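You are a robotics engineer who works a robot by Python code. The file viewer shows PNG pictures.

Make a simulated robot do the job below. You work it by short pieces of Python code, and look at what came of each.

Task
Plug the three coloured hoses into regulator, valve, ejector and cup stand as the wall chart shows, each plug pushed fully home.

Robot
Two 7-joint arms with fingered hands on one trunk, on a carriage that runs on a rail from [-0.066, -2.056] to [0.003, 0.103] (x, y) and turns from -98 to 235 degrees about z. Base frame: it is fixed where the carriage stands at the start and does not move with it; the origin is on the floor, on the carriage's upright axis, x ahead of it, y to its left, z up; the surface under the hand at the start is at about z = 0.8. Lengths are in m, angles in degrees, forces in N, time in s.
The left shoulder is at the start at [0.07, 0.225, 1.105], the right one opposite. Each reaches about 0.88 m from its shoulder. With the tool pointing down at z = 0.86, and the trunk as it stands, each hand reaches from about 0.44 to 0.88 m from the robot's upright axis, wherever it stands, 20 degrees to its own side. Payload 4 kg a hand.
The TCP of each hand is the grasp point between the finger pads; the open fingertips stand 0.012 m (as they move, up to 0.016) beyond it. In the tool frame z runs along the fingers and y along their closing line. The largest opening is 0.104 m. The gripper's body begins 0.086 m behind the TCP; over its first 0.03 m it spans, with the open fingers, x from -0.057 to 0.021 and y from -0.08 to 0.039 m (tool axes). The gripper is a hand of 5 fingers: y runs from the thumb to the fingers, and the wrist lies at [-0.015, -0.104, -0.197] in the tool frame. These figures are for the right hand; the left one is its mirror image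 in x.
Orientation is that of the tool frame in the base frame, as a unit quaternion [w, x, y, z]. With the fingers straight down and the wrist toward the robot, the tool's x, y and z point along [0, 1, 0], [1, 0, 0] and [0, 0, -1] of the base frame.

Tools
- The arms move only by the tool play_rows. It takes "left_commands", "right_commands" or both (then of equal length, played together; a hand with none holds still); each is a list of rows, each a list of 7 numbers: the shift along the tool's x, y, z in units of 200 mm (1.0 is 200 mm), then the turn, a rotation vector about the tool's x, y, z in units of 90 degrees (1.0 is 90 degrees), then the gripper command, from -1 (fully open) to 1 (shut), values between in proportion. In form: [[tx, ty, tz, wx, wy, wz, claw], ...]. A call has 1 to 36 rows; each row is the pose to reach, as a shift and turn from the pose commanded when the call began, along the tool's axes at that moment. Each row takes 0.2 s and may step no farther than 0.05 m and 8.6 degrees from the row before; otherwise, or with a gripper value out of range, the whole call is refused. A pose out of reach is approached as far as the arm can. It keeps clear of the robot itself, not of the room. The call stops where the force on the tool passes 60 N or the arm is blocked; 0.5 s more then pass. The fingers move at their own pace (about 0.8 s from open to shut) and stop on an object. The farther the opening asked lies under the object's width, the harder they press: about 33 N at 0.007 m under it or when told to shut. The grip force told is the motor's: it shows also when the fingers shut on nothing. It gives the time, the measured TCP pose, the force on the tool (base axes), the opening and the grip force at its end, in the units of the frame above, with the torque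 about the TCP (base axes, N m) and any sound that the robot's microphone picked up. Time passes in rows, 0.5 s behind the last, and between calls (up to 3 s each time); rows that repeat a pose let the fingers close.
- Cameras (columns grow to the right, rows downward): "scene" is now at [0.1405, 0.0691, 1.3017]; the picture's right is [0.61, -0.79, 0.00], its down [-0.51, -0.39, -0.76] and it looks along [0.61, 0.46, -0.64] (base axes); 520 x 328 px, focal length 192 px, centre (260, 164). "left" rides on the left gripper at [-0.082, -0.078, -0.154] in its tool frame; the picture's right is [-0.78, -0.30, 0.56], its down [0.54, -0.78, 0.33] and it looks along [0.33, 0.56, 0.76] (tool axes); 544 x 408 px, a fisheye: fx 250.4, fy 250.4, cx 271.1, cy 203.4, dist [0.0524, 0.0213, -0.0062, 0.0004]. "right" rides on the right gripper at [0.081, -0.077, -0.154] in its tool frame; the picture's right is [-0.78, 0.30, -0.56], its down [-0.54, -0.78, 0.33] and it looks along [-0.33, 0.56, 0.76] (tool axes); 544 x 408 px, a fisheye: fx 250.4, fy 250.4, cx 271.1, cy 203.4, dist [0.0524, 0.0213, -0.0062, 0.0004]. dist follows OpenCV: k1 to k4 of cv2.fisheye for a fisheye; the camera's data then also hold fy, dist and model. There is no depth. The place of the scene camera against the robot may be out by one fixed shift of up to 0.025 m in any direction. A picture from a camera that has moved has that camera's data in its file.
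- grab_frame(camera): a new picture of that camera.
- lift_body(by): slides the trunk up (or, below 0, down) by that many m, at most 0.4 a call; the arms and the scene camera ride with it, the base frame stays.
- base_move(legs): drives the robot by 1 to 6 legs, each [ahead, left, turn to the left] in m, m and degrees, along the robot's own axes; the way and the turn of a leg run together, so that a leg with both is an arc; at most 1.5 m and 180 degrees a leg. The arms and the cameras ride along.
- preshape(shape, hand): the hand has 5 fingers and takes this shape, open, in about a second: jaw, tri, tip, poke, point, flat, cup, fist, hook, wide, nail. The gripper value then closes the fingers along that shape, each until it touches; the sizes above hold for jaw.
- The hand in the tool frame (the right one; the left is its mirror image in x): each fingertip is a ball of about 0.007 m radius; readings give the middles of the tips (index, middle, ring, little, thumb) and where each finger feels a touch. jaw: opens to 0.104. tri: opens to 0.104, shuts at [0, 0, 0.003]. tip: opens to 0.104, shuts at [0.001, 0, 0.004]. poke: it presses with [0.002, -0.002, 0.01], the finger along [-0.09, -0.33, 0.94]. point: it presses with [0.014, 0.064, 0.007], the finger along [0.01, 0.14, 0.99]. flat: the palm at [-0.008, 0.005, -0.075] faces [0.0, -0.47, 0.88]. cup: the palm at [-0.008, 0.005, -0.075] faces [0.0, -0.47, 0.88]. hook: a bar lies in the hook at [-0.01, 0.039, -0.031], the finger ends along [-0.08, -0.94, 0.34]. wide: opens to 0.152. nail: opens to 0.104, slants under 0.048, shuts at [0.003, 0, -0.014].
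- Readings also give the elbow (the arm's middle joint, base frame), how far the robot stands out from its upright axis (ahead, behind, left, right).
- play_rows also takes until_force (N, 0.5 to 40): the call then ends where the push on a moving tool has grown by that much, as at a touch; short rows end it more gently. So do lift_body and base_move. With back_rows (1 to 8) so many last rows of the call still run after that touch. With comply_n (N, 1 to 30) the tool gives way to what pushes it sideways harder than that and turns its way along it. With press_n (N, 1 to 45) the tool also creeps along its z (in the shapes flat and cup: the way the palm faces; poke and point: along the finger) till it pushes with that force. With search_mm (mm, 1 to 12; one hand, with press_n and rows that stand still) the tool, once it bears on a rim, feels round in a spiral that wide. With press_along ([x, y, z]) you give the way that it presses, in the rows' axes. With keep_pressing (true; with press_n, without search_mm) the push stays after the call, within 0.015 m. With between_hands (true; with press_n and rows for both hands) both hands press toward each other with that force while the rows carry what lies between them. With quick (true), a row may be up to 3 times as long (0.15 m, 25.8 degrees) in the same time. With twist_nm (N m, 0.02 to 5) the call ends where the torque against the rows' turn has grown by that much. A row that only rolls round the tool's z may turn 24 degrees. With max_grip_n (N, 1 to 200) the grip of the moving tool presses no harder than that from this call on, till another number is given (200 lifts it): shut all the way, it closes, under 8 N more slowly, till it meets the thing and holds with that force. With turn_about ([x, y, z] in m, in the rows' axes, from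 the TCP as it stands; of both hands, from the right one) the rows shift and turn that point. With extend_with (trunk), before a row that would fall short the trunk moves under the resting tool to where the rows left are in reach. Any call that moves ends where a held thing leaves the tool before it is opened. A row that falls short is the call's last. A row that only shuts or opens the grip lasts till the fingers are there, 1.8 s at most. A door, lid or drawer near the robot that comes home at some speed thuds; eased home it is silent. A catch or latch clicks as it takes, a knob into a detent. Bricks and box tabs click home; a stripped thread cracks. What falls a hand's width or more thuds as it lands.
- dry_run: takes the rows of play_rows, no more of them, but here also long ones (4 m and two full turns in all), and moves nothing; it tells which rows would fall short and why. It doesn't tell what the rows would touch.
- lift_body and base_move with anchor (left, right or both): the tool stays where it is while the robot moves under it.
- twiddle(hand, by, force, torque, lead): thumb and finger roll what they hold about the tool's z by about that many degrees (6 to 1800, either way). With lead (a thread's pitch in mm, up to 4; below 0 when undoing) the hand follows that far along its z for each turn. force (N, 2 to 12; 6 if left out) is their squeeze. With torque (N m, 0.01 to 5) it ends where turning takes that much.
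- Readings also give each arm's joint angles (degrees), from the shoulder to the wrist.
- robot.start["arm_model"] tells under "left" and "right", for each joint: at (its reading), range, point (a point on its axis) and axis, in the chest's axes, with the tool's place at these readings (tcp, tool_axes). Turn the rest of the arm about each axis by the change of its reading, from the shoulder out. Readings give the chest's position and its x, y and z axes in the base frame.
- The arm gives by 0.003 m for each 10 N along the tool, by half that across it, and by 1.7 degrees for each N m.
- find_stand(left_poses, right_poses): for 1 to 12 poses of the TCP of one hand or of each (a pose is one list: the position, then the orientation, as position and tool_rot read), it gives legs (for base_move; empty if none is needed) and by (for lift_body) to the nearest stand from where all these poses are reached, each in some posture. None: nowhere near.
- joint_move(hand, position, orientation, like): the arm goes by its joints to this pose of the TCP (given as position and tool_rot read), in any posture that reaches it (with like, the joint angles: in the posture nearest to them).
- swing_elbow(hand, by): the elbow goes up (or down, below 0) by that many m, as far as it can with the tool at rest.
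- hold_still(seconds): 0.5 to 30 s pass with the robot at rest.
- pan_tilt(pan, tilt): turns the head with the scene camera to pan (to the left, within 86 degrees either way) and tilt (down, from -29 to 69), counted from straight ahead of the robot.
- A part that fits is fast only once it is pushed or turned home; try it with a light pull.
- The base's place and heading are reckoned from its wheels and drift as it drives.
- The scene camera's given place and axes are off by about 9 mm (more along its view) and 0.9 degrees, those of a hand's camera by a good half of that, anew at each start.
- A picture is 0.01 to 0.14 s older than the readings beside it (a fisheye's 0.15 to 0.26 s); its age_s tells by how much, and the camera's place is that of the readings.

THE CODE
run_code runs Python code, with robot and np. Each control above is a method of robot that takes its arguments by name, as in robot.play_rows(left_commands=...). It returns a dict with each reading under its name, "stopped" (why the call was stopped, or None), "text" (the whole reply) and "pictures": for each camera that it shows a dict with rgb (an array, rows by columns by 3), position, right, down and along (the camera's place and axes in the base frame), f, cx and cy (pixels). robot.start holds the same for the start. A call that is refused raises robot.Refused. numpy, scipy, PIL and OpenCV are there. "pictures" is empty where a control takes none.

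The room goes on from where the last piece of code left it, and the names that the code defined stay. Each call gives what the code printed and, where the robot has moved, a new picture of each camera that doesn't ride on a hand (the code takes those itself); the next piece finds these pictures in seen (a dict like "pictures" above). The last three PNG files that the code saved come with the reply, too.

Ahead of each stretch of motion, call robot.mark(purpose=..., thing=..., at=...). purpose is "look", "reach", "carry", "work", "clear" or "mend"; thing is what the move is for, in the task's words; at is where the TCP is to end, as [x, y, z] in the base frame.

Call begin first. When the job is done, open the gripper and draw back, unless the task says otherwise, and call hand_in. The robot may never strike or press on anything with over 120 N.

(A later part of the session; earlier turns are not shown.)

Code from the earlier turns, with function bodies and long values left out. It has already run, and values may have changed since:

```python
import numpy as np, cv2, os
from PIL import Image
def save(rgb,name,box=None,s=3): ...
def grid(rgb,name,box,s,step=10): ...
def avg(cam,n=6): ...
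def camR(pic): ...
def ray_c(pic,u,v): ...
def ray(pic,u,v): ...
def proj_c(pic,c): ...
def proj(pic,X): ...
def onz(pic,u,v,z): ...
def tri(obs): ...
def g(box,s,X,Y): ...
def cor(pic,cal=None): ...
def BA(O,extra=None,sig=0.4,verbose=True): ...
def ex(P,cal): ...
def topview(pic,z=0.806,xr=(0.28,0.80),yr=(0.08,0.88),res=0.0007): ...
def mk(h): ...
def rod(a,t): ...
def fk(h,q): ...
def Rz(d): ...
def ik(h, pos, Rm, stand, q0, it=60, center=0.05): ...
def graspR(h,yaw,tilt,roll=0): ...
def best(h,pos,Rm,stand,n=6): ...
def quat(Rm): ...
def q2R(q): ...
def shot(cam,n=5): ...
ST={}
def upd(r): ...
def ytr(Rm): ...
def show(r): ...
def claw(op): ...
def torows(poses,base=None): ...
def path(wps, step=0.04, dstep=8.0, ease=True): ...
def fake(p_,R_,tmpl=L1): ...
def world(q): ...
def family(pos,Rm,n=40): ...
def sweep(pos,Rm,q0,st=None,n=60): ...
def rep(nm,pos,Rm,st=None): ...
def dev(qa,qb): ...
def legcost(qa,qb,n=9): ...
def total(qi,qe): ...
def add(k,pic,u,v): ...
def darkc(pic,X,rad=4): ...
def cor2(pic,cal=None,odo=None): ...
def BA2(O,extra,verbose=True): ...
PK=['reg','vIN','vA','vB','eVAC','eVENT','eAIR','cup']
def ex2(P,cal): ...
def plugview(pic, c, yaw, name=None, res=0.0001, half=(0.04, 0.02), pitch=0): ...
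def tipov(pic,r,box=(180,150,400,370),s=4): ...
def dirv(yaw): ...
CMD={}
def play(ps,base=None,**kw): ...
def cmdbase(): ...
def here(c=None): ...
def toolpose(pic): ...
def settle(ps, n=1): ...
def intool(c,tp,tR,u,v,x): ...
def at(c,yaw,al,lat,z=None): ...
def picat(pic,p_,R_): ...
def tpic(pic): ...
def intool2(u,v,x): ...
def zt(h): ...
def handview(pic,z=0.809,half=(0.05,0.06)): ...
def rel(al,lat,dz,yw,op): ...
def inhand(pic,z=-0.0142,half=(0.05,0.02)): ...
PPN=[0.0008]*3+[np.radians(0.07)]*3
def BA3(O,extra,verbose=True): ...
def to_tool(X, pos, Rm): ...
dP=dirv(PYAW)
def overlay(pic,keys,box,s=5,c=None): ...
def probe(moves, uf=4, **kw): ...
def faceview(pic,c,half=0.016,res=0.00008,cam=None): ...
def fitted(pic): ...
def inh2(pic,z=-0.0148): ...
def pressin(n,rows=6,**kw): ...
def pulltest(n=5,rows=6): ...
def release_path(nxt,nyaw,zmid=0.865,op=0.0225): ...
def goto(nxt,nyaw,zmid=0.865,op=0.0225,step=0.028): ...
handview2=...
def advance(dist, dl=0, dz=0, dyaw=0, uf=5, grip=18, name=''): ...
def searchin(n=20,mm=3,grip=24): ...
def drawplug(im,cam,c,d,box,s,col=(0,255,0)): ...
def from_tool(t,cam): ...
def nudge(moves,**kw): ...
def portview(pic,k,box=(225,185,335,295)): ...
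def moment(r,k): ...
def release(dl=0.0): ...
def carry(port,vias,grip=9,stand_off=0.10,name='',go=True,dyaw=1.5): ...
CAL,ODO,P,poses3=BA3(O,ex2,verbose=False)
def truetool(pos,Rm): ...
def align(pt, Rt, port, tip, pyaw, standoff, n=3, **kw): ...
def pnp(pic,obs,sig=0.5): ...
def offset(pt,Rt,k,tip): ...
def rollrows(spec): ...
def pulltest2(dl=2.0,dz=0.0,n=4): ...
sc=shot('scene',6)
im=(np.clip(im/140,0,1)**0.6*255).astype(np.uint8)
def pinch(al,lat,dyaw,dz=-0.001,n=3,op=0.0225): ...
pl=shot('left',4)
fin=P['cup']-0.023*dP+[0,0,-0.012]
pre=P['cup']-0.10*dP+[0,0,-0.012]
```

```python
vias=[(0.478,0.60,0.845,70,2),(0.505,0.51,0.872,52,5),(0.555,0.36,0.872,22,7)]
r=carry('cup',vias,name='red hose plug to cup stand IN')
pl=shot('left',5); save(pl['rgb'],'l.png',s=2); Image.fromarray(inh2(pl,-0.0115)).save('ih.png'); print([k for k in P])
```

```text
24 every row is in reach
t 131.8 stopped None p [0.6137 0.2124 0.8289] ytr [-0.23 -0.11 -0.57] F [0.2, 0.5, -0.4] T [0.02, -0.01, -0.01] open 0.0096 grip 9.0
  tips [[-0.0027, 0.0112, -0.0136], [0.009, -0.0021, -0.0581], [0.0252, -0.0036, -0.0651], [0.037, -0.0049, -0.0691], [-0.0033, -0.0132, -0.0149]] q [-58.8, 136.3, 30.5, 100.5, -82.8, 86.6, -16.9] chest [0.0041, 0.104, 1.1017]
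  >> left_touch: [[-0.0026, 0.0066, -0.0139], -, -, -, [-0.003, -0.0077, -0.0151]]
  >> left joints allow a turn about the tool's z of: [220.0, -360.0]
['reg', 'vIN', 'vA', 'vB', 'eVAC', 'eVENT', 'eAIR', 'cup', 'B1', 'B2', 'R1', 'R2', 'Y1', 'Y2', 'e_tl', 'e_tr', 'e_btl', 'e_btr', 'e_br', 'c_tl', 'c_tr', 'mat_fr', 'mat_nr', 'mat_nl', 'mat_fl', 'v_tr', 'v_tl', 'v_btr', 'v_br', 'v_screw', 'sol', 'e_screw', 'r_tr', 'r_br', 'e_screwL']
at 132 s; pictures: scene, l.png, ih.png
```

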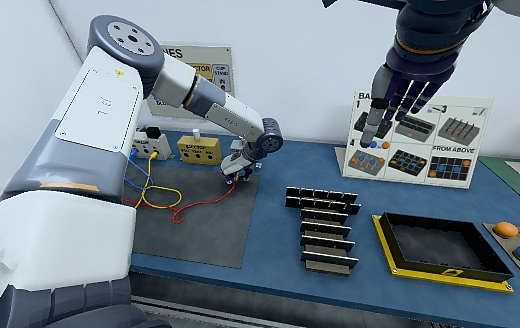

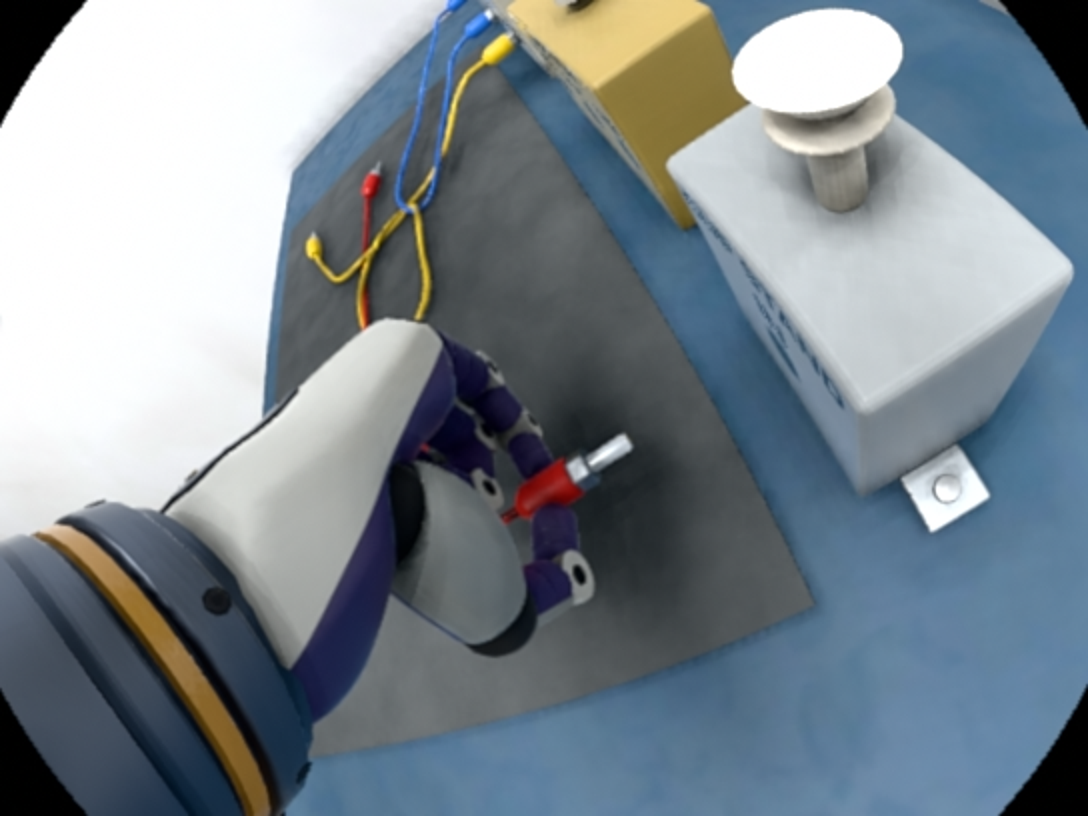

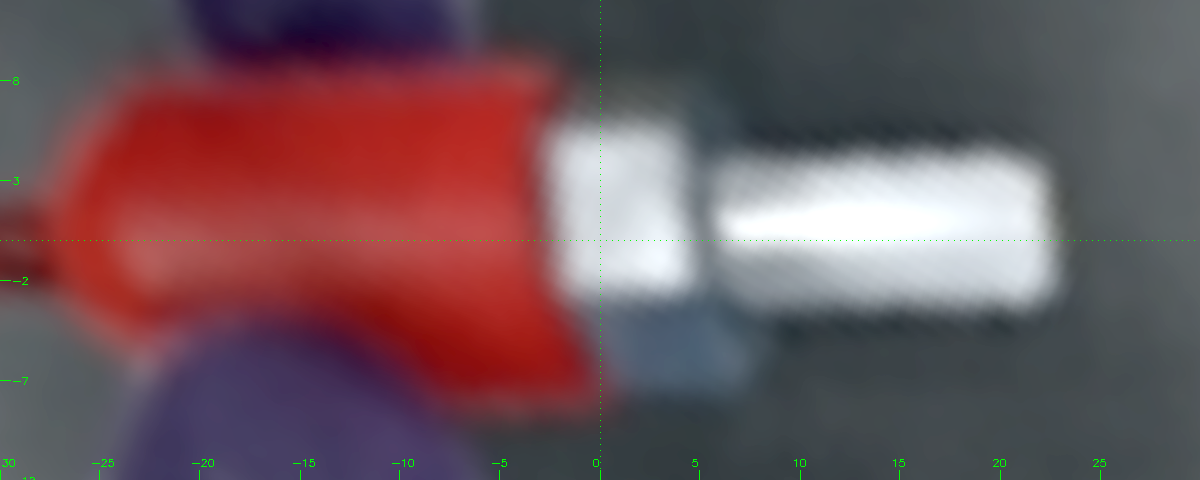

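```python
print({k:P[k].round(4).tolist() for k in ['cup','c_tl','c_tr','mat_fr','e_tr','e_btr','e_br','e_screw','e_tl']}, PK, PPN)
Image.fromarray(overlay(pl,['cup','c_tl','c_tr','mat_fr','e_tr','e_btr','e_br','e_screw'],(320,60,460,260),6)).save('o1.png')
Image.fromarray(overlay(pl,['cup','c_tl','c_tr','mat_fr','e_tr','e_btr','e_br','e_screw','e_tl'],(240,0,380,125),7)).save('o2.png')
Image.fromarray(overlay(pl,['cup','c_tl','c_tr','mat_fr','e_tr','e_btr','e_br','e_screw','e_tl'],(380,190,520,320),7)).save('o3.png')
```

```text
{'cup': [0.7124, 0.2103, 0.8396], 'c_tl': [0.7138, 0.254, 0.8914], 'c_tr': [0.7108, 0.1665, 0.8924], 'mat_fr': [0.679, 0.1419, 0.8004], 'e_tr': [0.7149, 0.3136, 0.8924], 'e_btr': [0.7679, 0.3122, 0.893], 'e_br': [0.716, 0.3147, 0.7997], 'e_screw': [0.7411, 0.2995, 0.8008], 'e_tl': [0.7193, 0.4561, 0.8917]} ['reg', 'vIN', 'vA', 'vB', 'eVAC', 'eVENT', 'eAIR', 'cup'] [0.0008, 0.0008, 0.0008, np.float64(0.0012217304763960308), np.float64(0.0012217304763960308), np.float64(0.0012217304763960308)]
at 132 s; pictures: o1.png, o2.png, o3.png
```

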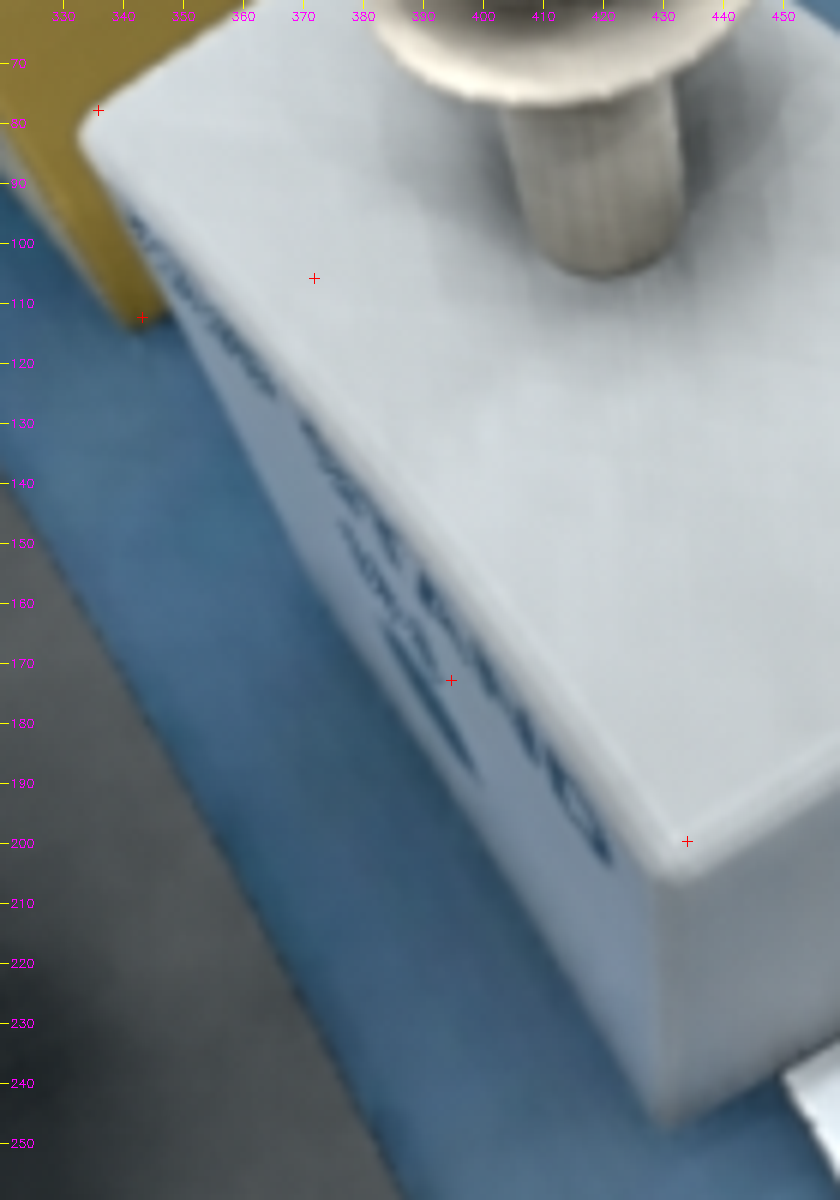

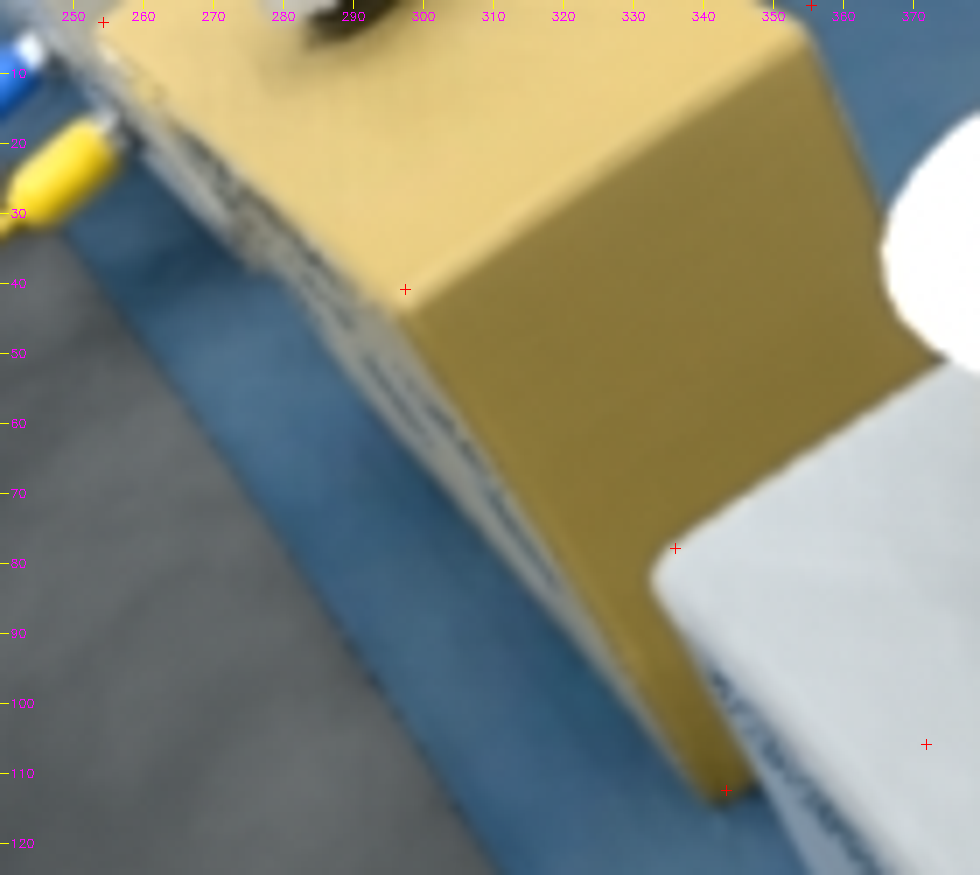

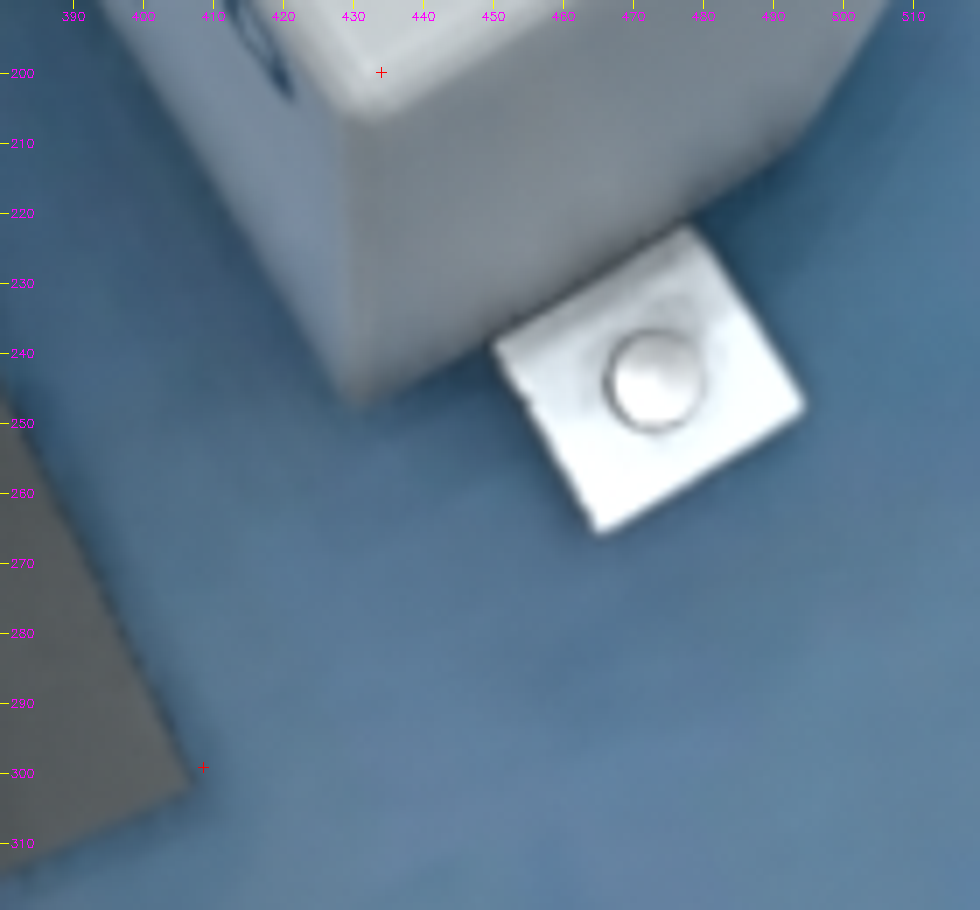

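```python
obs={'cup':(391.2,176.3),'c_tl':(332.3,81.3),'c_tr':(431.2,204.5),'mat_fr':(407.6,302.3),'e_tr':(296.5,43.5),'e_btr':(354.5,3.8),'e_br':(342,114.7)}
pt,Rt=truetool(*pnp(pl,obs)); print(pt,ST['p'])
tip=[-0.0395,0.0005,-0.0115]; offset(pt,Rt,'cup',tip)
pt2,Rt2=truetool(*pnp(pl,{k:obs[k] for k in ['cup','c_tl','c_tr']})); offset(pt2,Rt2,'cup',tip)
sc=shot('scene',6); grid(sc['rgb'],'sc2.png',(205,125,285,205),12)
grid(pl['rgb'],'l.png',(370,140,420,200),16)
```

```text
pnp shift mm [2.1188 0.5694 0.4977] res [[1.2, -0.3], [1.3, 0.1], [-1.2, 0.3], [-1.5, -0.7], [-0.8, 0.1], [-0.8, -0.9], [-0.2, -0.2]]
[0.6144 0.213  0.829 ] [0.6137 0.2124 0.8289]
tip to port: ahead, left, up mm [58.5194 -1.6633 -0.9391] hand ytr [ 0.1684  0.0185 -0.6888]
pnp shift mm [2.2881 0.6133 0.1077] res [[0.8, -0.5], [0.8, -0.3], [-1.6, 0.2]]
tip to port: ahead, left, up mm [58.3432 -1.6465 -0.5142] hand ytr [ 0.1655  0.0194 -0.7153]
at 132 s; pictures: sc2.png, l.png
```

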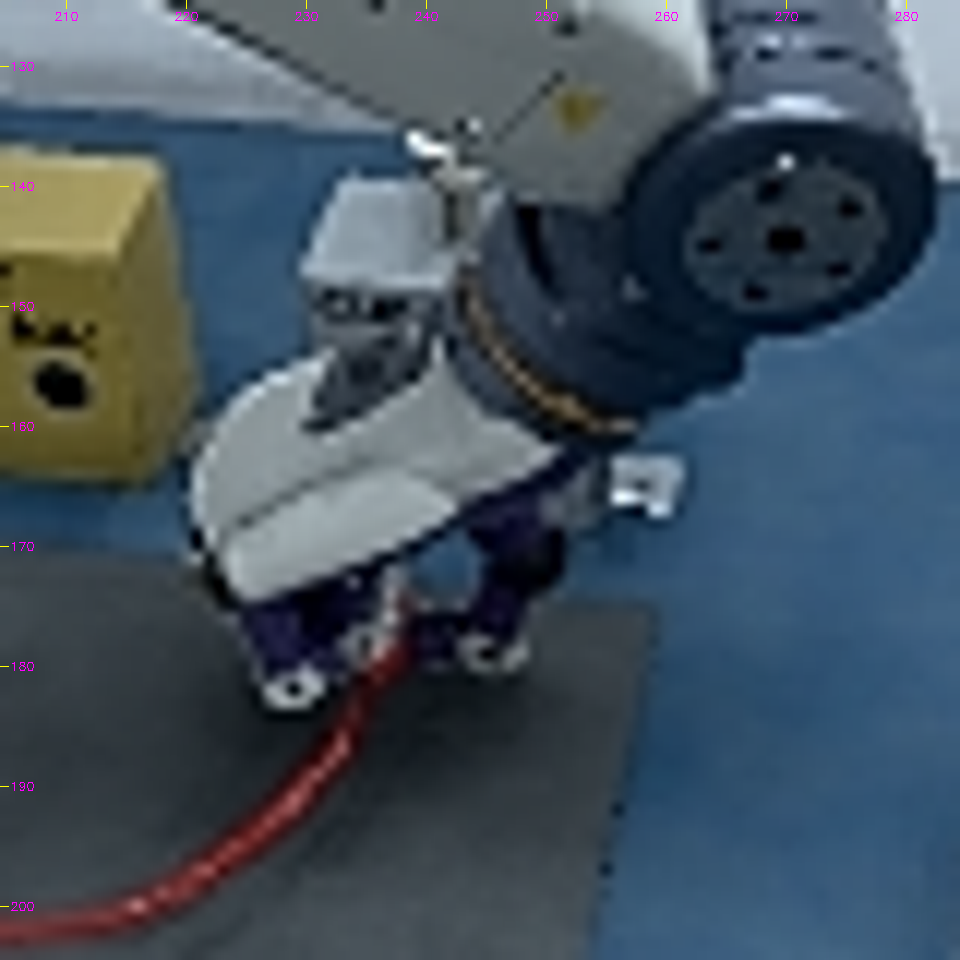

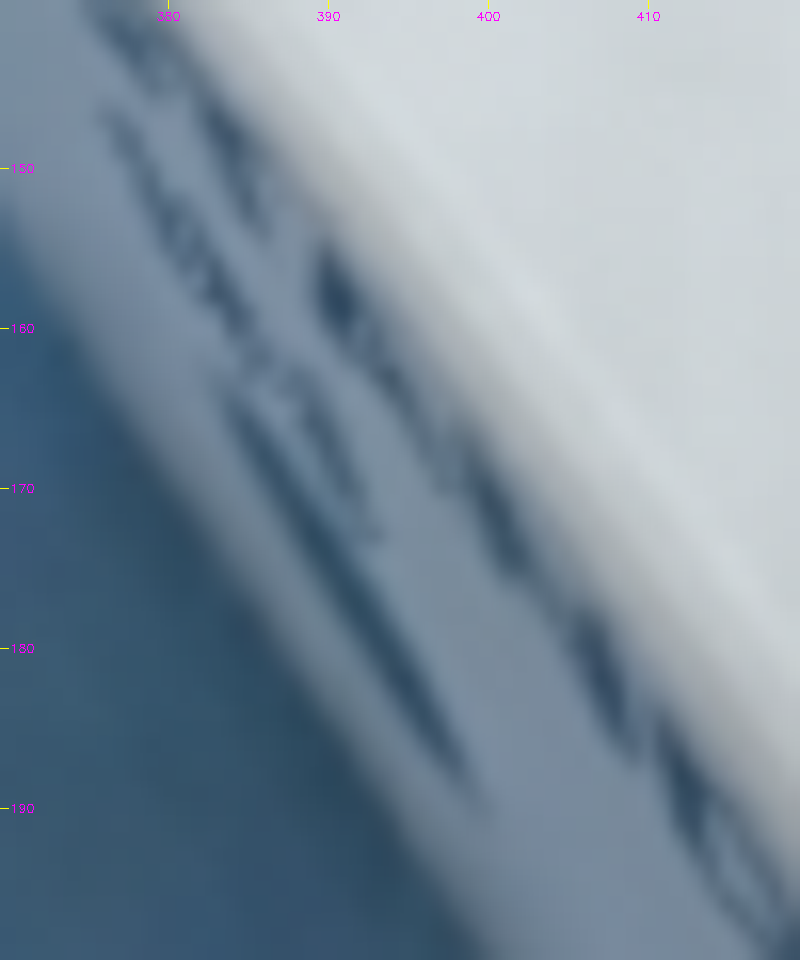

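```python
robot.mark(purpose='carry',thing='red hose plug to cup stand IN',at=(P['cup']-0.0795*dP+[0,0,-0.0115]).tolist())
r=align(pt,Rt,'cup',tip,0,0.040,n=3,max_grip_n=20)
pl=shot('left',6); Image.fromarray(inh2(pl,-0.0115)).save('ih.png')
Image.fromarray(overlay(pl,['cup','c_tl','c_tr','mat_fr','e_tr','e_btr','e_br','e_screw'],(230,0,430,330),4)).save('o1.png')
```

```text
true ytr [ 0.1684  0.0185 -0.6888] shift mm [18.4571 -0.7631 -0.9332]
t 132.9 stopped None p [0.633  0.2126 0.8251] ytr [-2.29  0.22  0.23] F [0.3, -0.7, 0.2] T [0.01, 0.01, 0.01] open 0.0093 grip 19.6
  tips [[-0.0027, 0.0112, -0.0136], [0.0079, -0.0022, -0.059], [0.0252, -0.0036, -0.0651], [0.037, -0.0049, -0.0691], [-0.0019, -0.012, -0.0151]] q [-60.1, 137.6, 30.3, 97.0, -83.8, 86.0, -20.5] chest [0.0042, 0.1038, 1.1017]
  >> left_touch: [[-0.0031, 0.0069, -0.0135], -, -, -, [-0.0028, -0.0066, -0.0147]]
  >> left joints allow a turn about the tool's z of: [220.0, -360.0]
at 133 s; pictures: scene, ih.png, o1.png
```

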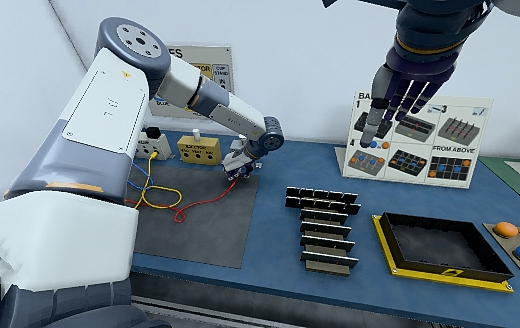

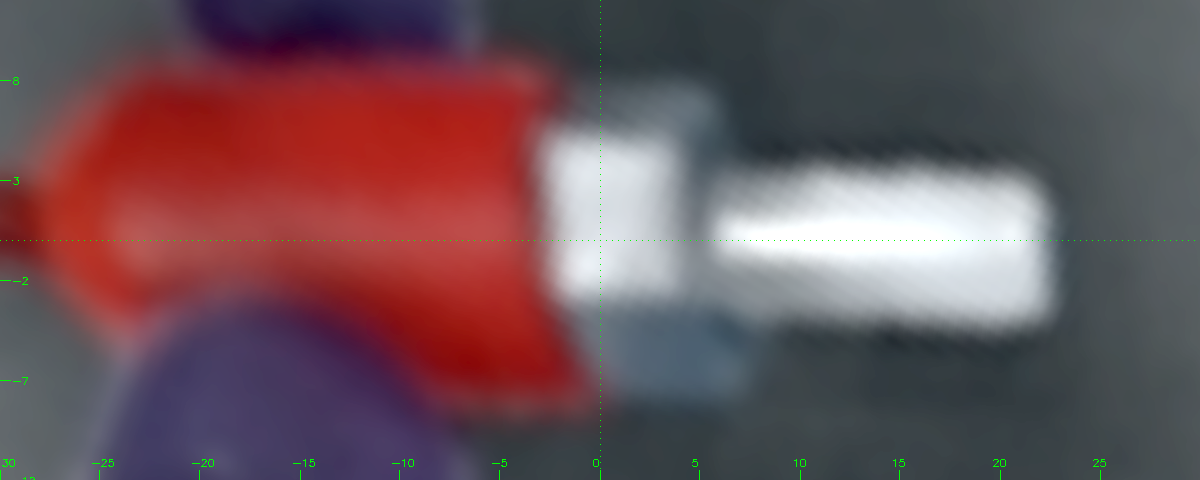

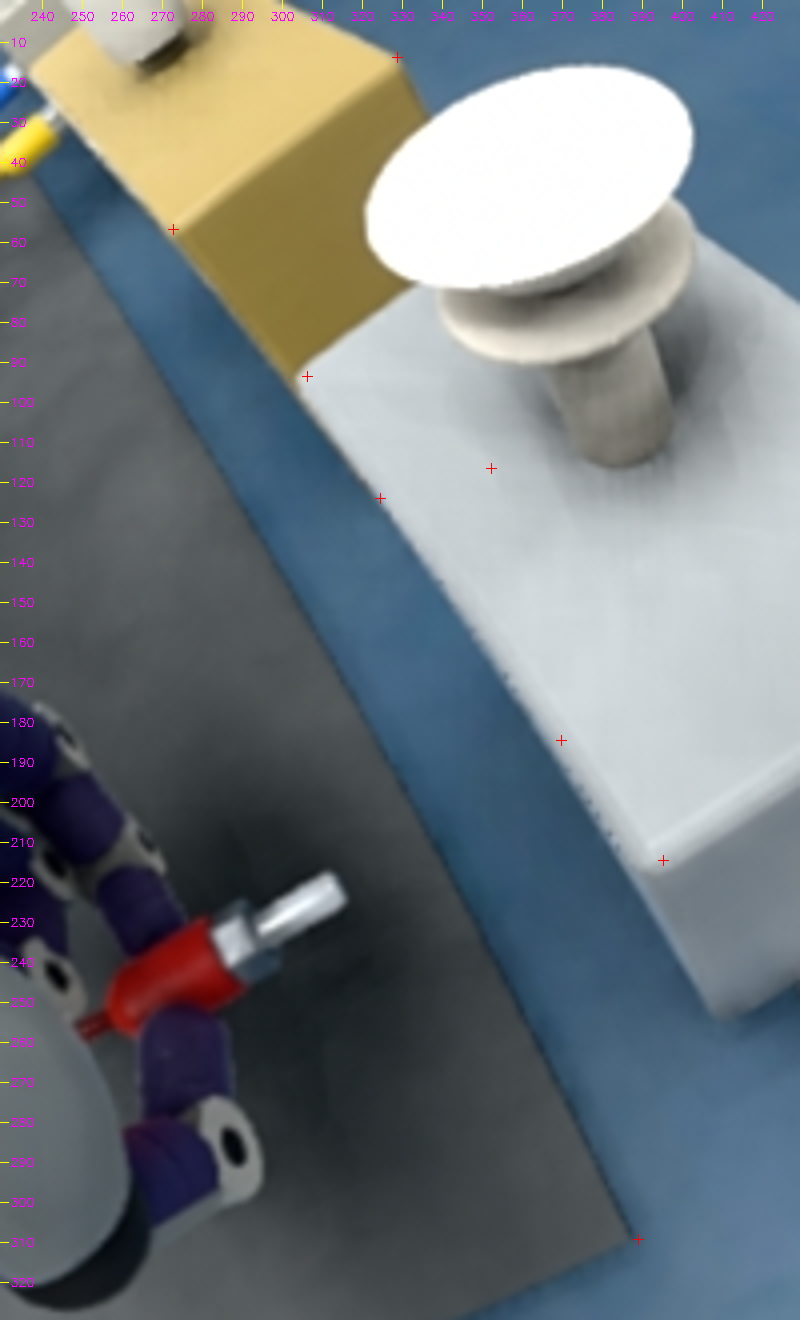

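```python
ks=['c_tl','c_tr','mat_fr','e_tr','e_btr']
cam=cor2(pl); ims=[]
for k in ks:
    u,v=proj(cam,P[k]); b=(int(u)-14,int(v)-12,int(u)+12,int(v)+14); ims.append(overlay(pl,[k],b,12)); print(k,u,v)
Image.fromarray(np.vstack([np.hstack(ims[:3]),np.hstack(ims[3:]+[ims[0]*0])])).save('o1.png')
```

```text
c_tl 306.2768779930776 93.72442954519359
c_tr 395.2924988223467 214.7437078851196
mat_fr 389.16733018356547 309.4024788676554
e_tr 272.9614309159992 56.914763406193714
e_btr 328.93792268065226 13.961529524827682
at 133 s; pictures: o1.png
```

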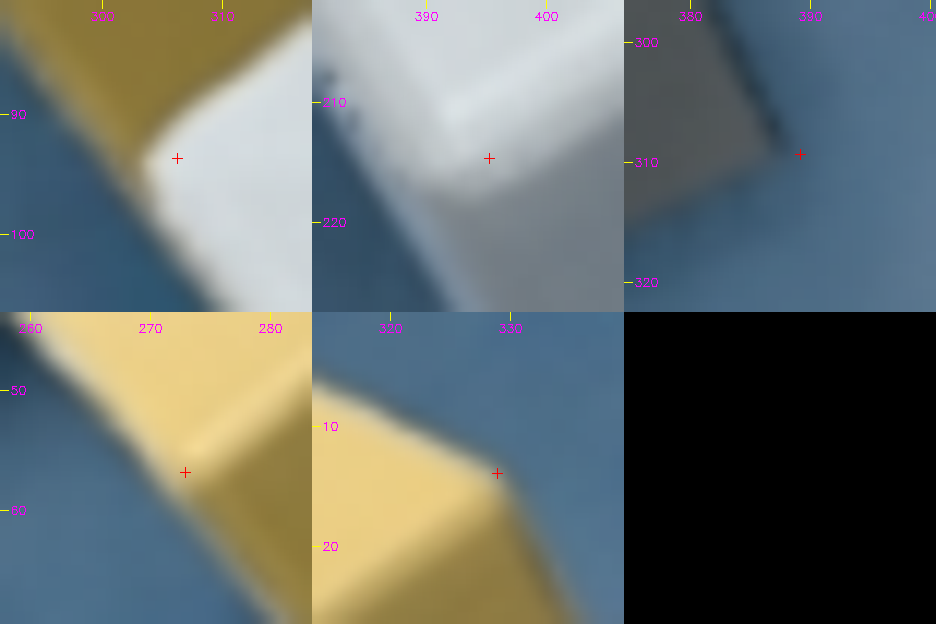

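```python
obs2={'c_tl':(303.0,93.6),'c_tr':(392.7,216.2),'mat_fr':(388,309.6),'e_tr':(272.5,57.2),'e_btr':(329.2,14.7)}
tip=[-0.0393,-0.0006,-0.0115]
pt,Rt=truetool(*pnp(pl,obs2)); print(pt,ST['p']); offset(pt,Rt,'cup',tip)
res={'c_tl':(1.3,0.1),'c_tr':(-1.2,0.3),'mat_fr':(-1.5,-0.7),'e_tr':(-0.8,0.1),'e_btr':(-0.8,-0.9)}
pt,Rt=truetool(*pnp(pl,{k:np.add(obs2[k],res[k]) for k in obs2},sig=0.25)); print(pt,ST['p']); offset(pt,Rt,'cup',tip)
print(pl['position'], ST['p']+ST['R']@np.array([-0.082,-0.078,-0.154]))
```

```text
pnp shift mm [ 0.8517 -0.1265 -0.2231] res [[1.8, 0.7], [0.4, -0.6], [-0.1, 0.3], [-0.6, 0.2], [-1.3, -0.4]]
[0.6306 0.2142 0.8259] [0.633  0.2126 0.8251]
tip to port: ahead, left, up mm [42.6267 -0.4995  2.0477] hand ytr [-2.1613  0.1278  0.1464]
pnp shift mm [ 1.256  -0.2935 -0.1644] res [[0.0, 0.6], [0.4, -0.8], [0.6, 0.7], [-0.2, -0.0], [-0.8, 0.5]]
[0.6309 0.2138 0.8259] [0.633  0.2126 0.8251]
tip to port: ahead, left, up mm [42.3103 -0.1415  2.07  ] hand ytr [-2.0681  0.14    0.0911]
[0.7086 0.1339 0.979 ] [0.7112 0.1308 0.9791]
at 133 s; pictures: none, as the robot has not moved
```

```python
r=advance(0.0425,dl=-0.0011,dz=0.0017,dyaw=1.2,uf=7,grip=20,name='red hose plug into cup stand IN')
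pl=shot('left',5); save(pl['rgb'],'l.png',s=2); moment(r,'cup')
```

```text
t 136.7 stopped stopped in row 12 (left hand): the force on the tool changed by as much as was asked; the commanded pose now lies on the row's line, as far along as the tool got p [0.6839 0.2105 0.8274] ytr [-1.15  0.34  0.23] F [-2.9, 0.5, -0.2] T [-0.02, -0.06, 0.0] open 0.0092 grip 20.0
  tips [[-0.0027, 0.0112, -0.0136], [0.0079, -0.0022, -0.059], [0.0252, -0.0036, -0.0651], [0.037, -0.0049, -0.0691], [-0.0031, -0.0114, -0.0168]] q [-64.8, 140.3, 32.3, 83.8, -82.2, 86.3, -28.6] chest [0.0031, 0.1016, 1.1036]
  >> left_touch: [[-0.0026, 0.0072, -0.0128], -, -, -, [-0.0031, -0.0059, -0.0151]]
  >> left joints allow a turn about the tool's z of: [120.0, -20.0]
  >> stopped in row 12 (left hand): the force on the tool changed by as much as was asked; the commanded pose now lies on the row's line, as far along as the tool got
depth, left, up mm [ 8.4405 -0.5348  2.3   ]
port in tool [-0.0298 -0.0001 -0.0105] moment at the mouth [-0.015 -0.035 -0.013]
at 137 s; pictures: scene, l.png
```

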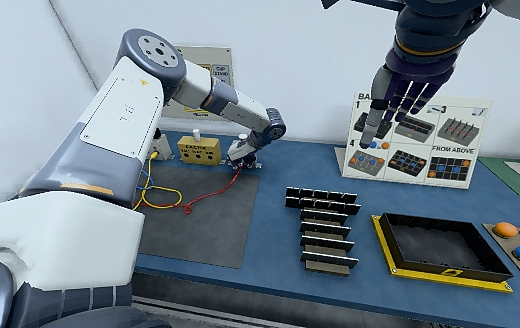

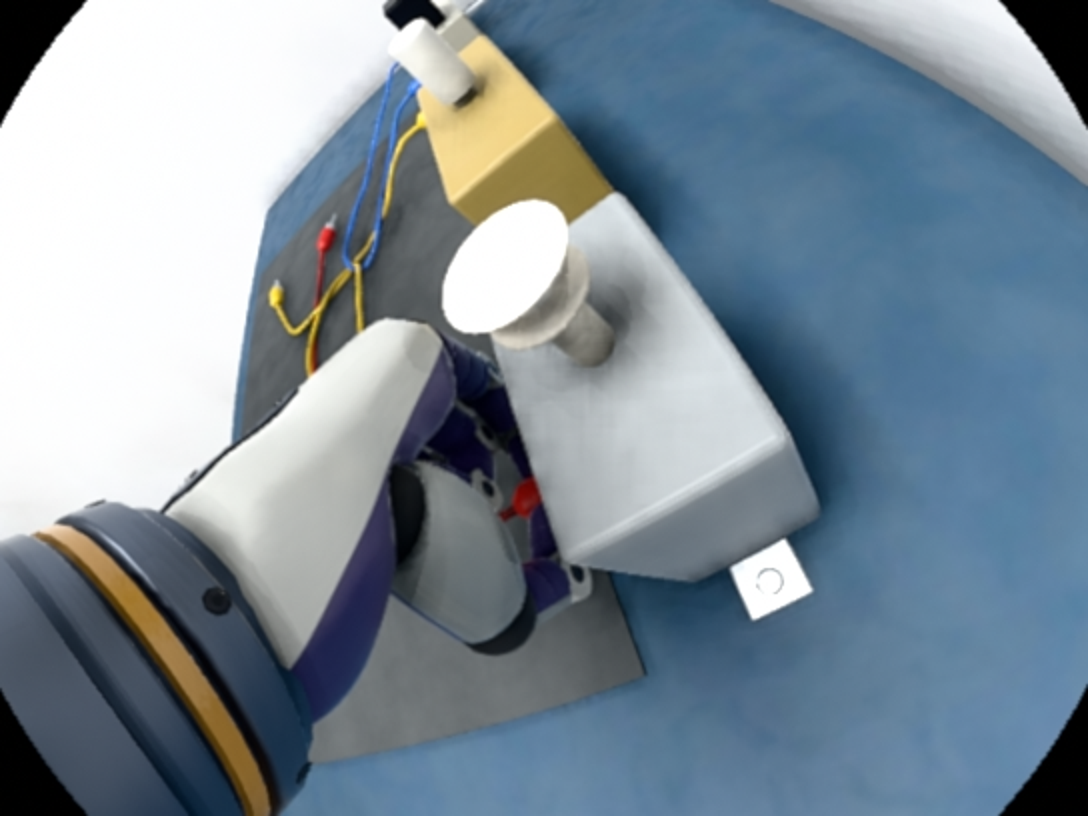

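```python
robot.mark(purpose='work',thing='red hose plug into cup stand IN',at=(ST['p']+0.007*dP).tolist())
r=nudge([(0.5,-0.3,0),(1,-0.8,0),(1.5,-1.3,0),(2,-1.6,0),(2,-1.8,0),(2,-1.8,0),(2,-1.8,0),(2,-1.8,0)],press_n=20,press_along=(ST['R'].T@dP).tolist(),max_grip_n=26)
moment(r,'cup')
pl=shot('left',5); save(pl['rgb'],'l.png',(170,150,400,340),s=4)
```

```text
t 138.8 stopped None p [0.6908 0.2109 0.8289] ytr [-0.8  -0.    0.23] F [-19.1, 1.6, 0.0] T [-0.03, -0.25, 0.06] open 0.0087 grip 25.8
  tips [[-0.0027, 0.0112, -0.0136], [0.0079, -0.0022, -0.059], [0.0252, -0.0036, -0.0651], [0.037, -0.0049, -0.0691], [-0.0003, -0.0109, -0.0158]] q [-66.0, 141.3, 32.5, 80.6, -81.4, 86.3, -30.4] chest [0.0003, 0.103, 1.1034]
  >> left_mean force: [-16.52, 2.46, -0.39]
  >> left_touch: [[-0.0031, 0.0071, -0.0134], -, -, -, [-0.001, -0.0072, -0.0142]]
  >> right_mean force: [0.26, 0.09, 0.27]
  >> left joints allow a turn about the tool's z of: [120.0, -10.0]
  >> heard: snap
moved mm [6.8844 0.6119 1.5   ]
port in tool [-0.0218  0.0011 -0.0104] moment at the mouth [-0.013 -0.051  0.011]
at 139 s; pictures: scene, l.png
```

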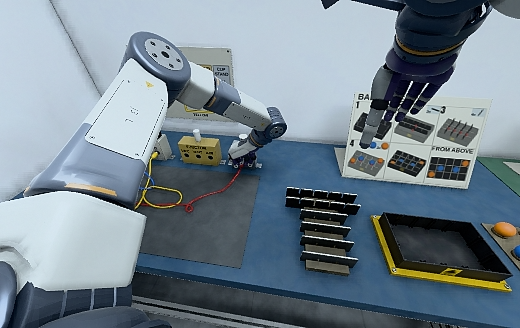

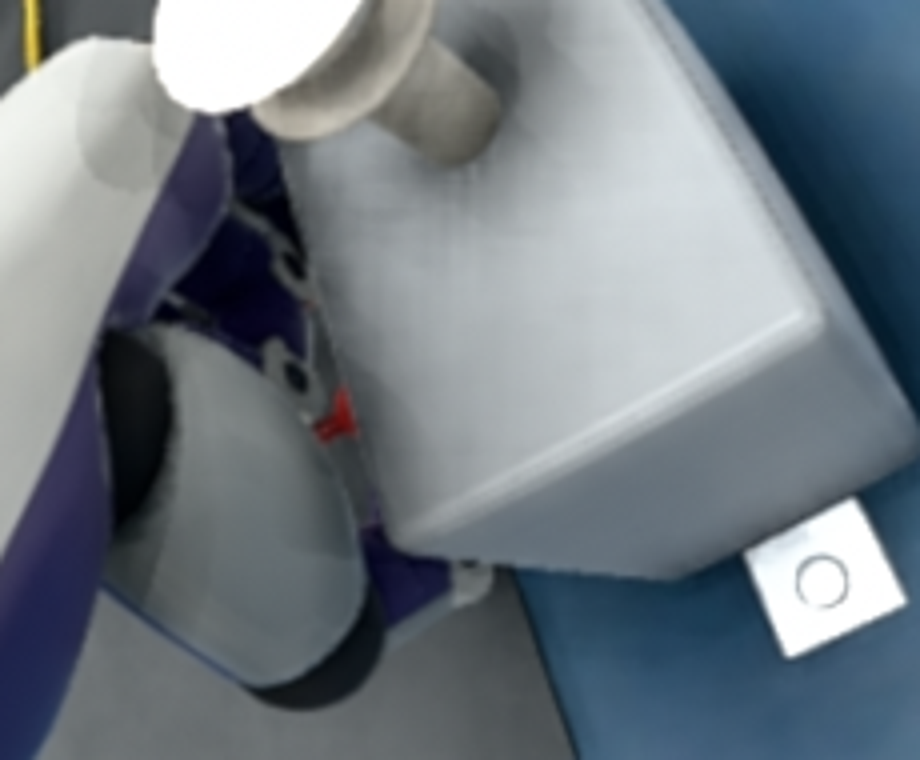

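```python
robot.mark(purpose='work',thing='red hose plug in cup stand IN (light pull)',at=(ST['p']-0.002*dP).tolist())
r=pulltest2(2.5,0)
moment(r,'cup')
pl=shot('left',5); save(pl['rgb'],'l.png',(170,150,400,340),s=4)
sc=shot('scene',6); Image.fromarray(topview(cor2(sc),0.807)).save('top.png')
```

```text
t 140.2 stopped None p [0.6883 0.211  0.8283] ytr [-1.26  0.11  0.12] F [4.9, -1.1, -0.4] T [0.04, 0.05, -0.01] open 0.0089 grip 26.0
  tips [[-0.004, 0.0112, -0.0143], [0.0079, -0.0022, -0.059], [0.0252, -0.0036, -0.0651], [0.037, -0.0049, -0.0691], [-0.003, -0.0123, -0.0158]] q [-64.8, 140.7, 32.1, 82.7, -81.8, 86.2, -29.5] chest [0.0047, 0.1022, 1.1028]
  >> left_mean force: [5.85, -1.53, 0.0]
  >> left_touch: [[-0.0031, 0.0069, -0.0132], -, -, -, [-0.003, -0.0074, -0.0152]]
  >> right_mean force: [-0.08, 0.03, -0.12]
  >> left joints allow a turn about the tool's z of: [120.0, -20.0]
moved mm [-2.5019  0.0231 -0.6   ]
port in tool [-0.0258  0.0001 -0.0104] moment at the mouth [ 0.028 -0.011  0.016]
at 140 s; pictures: scene, l.png, top.png
```

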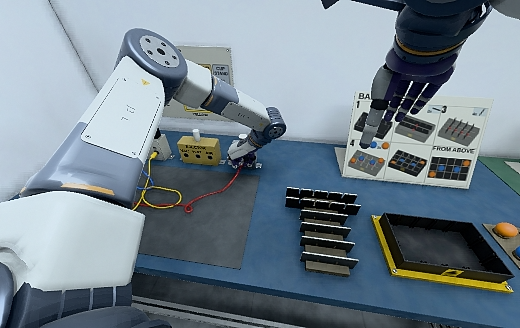

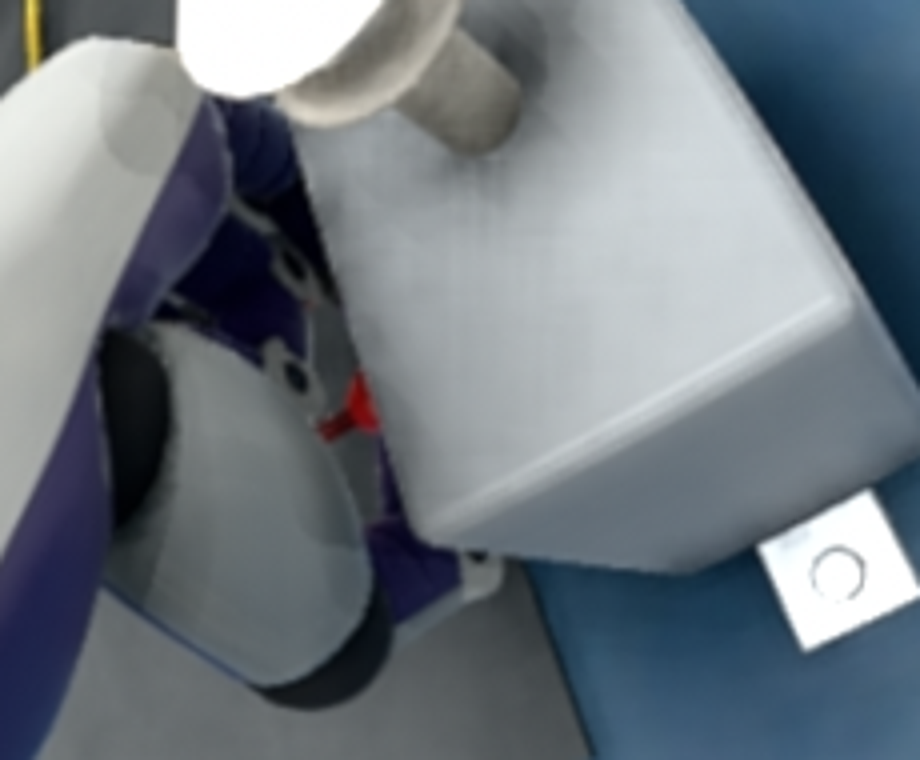

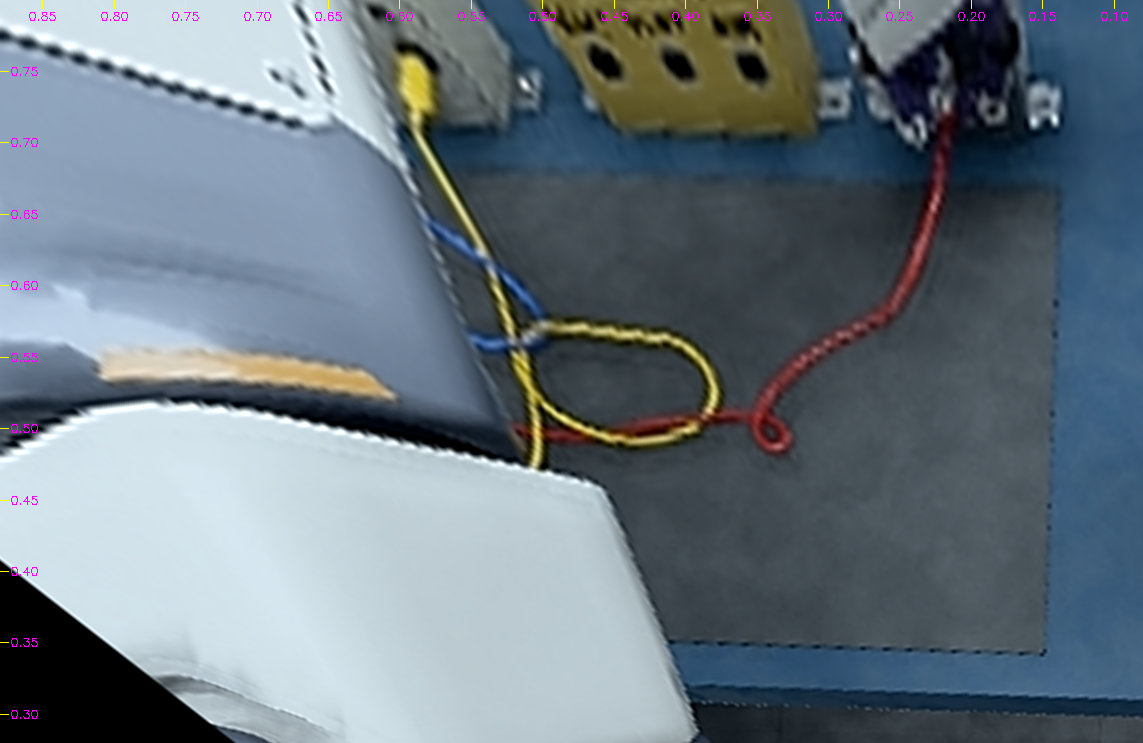

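```python
Image.fromarray(np.vstack([plugview(pl,(0.431,0.605,0.8095),92,half=(0.05,0.03),res=0.00015),plugview(pl,(0.526,0.607,0.8095),66,half=(0.05,0.03),res=0.00015)])).save('pv.png')
ps=release(-0.0005)
nxt=at((0.431,0.605,0),92,-0.0065,0,0.834)
def gops(ps,nxt,nyaw,zmid=0.872,tilt=0,op=0.0225):
    h=[*ps[-1][0],*ytr(ps[-1][1]),0]; mid=(np.array(h[:3])+nxt)/2; mid[2]=zmid
    return [(p_,R_,claw(op)) for p_,R_,c in settle(path([h,[*mid,h[3]+(nyaw-h[3])*0.52,tilt,0,0],[*nxt,nyaw,0,0,0]],step=0.032,dstep=7.5),2)]
for t in (0,8):
    ps2=gops(ps,nxt,92,tilt=t); print(len(ps2),robot.dry_run(left_commands=torows(ps+ps2))['text'])
```

```text
17 every row is in reach
left fingertips at the last pose, as now bent (base frame): [[0.416, 0.602, 0.851], [0.429, 0.589, 0.895], [0.432, 0.573, 0.901], [0.434, 0.561, 0.906], [0.439, 0.602, 0.852]]
17 every row is in reach
left fingertips at the last pose, as now bent (base frame): [[0.416, 0.602, 0.851], [0.429, 0.589, 0.895], [0.432, 0.573, 0.901], [0.434, 0.561, 0.906], [0.439, 0.602, 0.852]]
at 140 s; pictures: scene, pv.png
```

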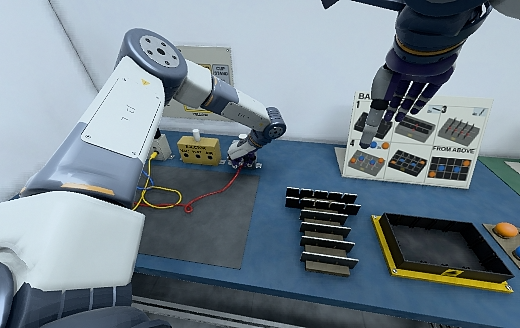

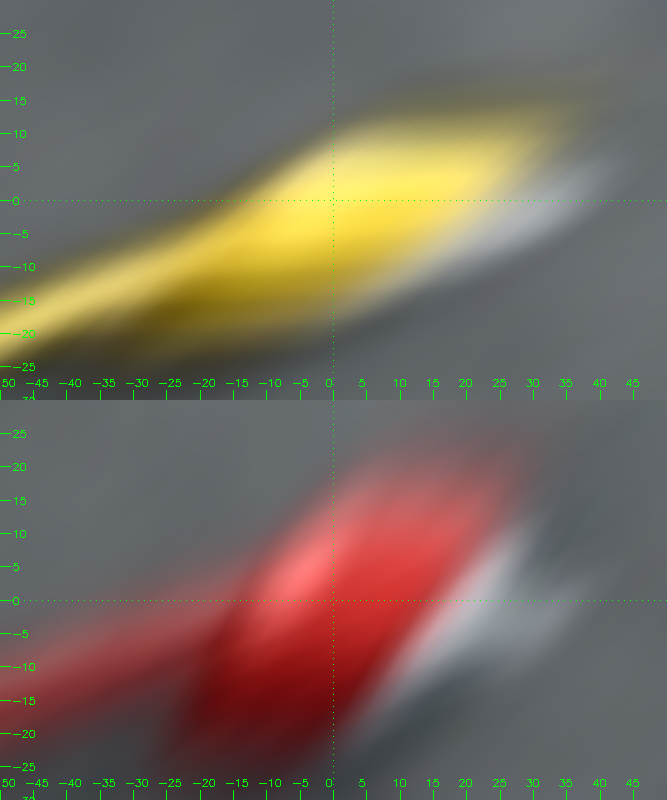

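```python
nxt=at((0.433,0.605,0),92,-0.0065,0,0.834); ps2=gops(ps,nxt,92,tilt=4)
assert robot.dry_run(left_commands=torows(ps+ps2))['text'].startswith('every row')
robot.mark(purpose='clear',thing='red hose plug in cup stand IN',at=ps[-1][0].tolist())
CMD['ok']=False
r=play(ps)
if r['stopped'] is None:
    robot.mark(purpose='reach',thing='yellow hose plug',at=nxt.tolist())
    r=play(ps2,cmdbase())
pl=shot('left',4); save(pl['rgb'],'l.png',s=2); Image.fromarray(handview2(pl)).save('hv.png')
sc=shot('scene',6); Image.fromarray(topview(cor2(sc),0.807)).save('top.png')
```

```text
t 141.7 stopped None p [0.6509 0.2137 0.8642] ytr [-1.15  0.11  0.23] F [0.5, 0.0, 0.0] T [-0.01, 0.0, 0.04] open 0.0379 grip 0.0
  tips [[-0.0017, 0.0255, -0.0137], [0.0095, -0.0038, -0.0483], [0.0247, -0.0072, -0.0548], [0.0359, -0.008, -0.0621], [-0.0006, -0.0256, -0.015]] q [-56.8, 138.0, 30.6, 93.5, -81.1, 89.4, -24.6] chest [0.0042, 0.1024, 1.1028]
  >> left joints allow a turn about the tool's z of: [130.0, -240.0]
t 145.4 stopped None p [0.4278 0.5992 0.8342] ytr [92.11  0.24  0.08] F [-0.3, -0.7, 0.8] T [0.01, 0.0, -0.04] open 0.0221 grip 0.1
  tips [[-0.0017, 0.0179, -0.0144], [0.0088, -0.0041, -0.0478], [0.0247, -0.0072, -0.0548], [0.0359, -0.008, -0.0621], [-0.0019, -0.0185, -0.0153]] q [12.6, 119.9, -68.9, 91.9, -52.2, 80.3, -4.5] chest [0.0024, 0.1024, 1.1045]
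  >> left joints allow a turn about the tool's z of: [290.0, -330.0]
at 145 s; pictures: scene, l.png, hv.png, top.png
```

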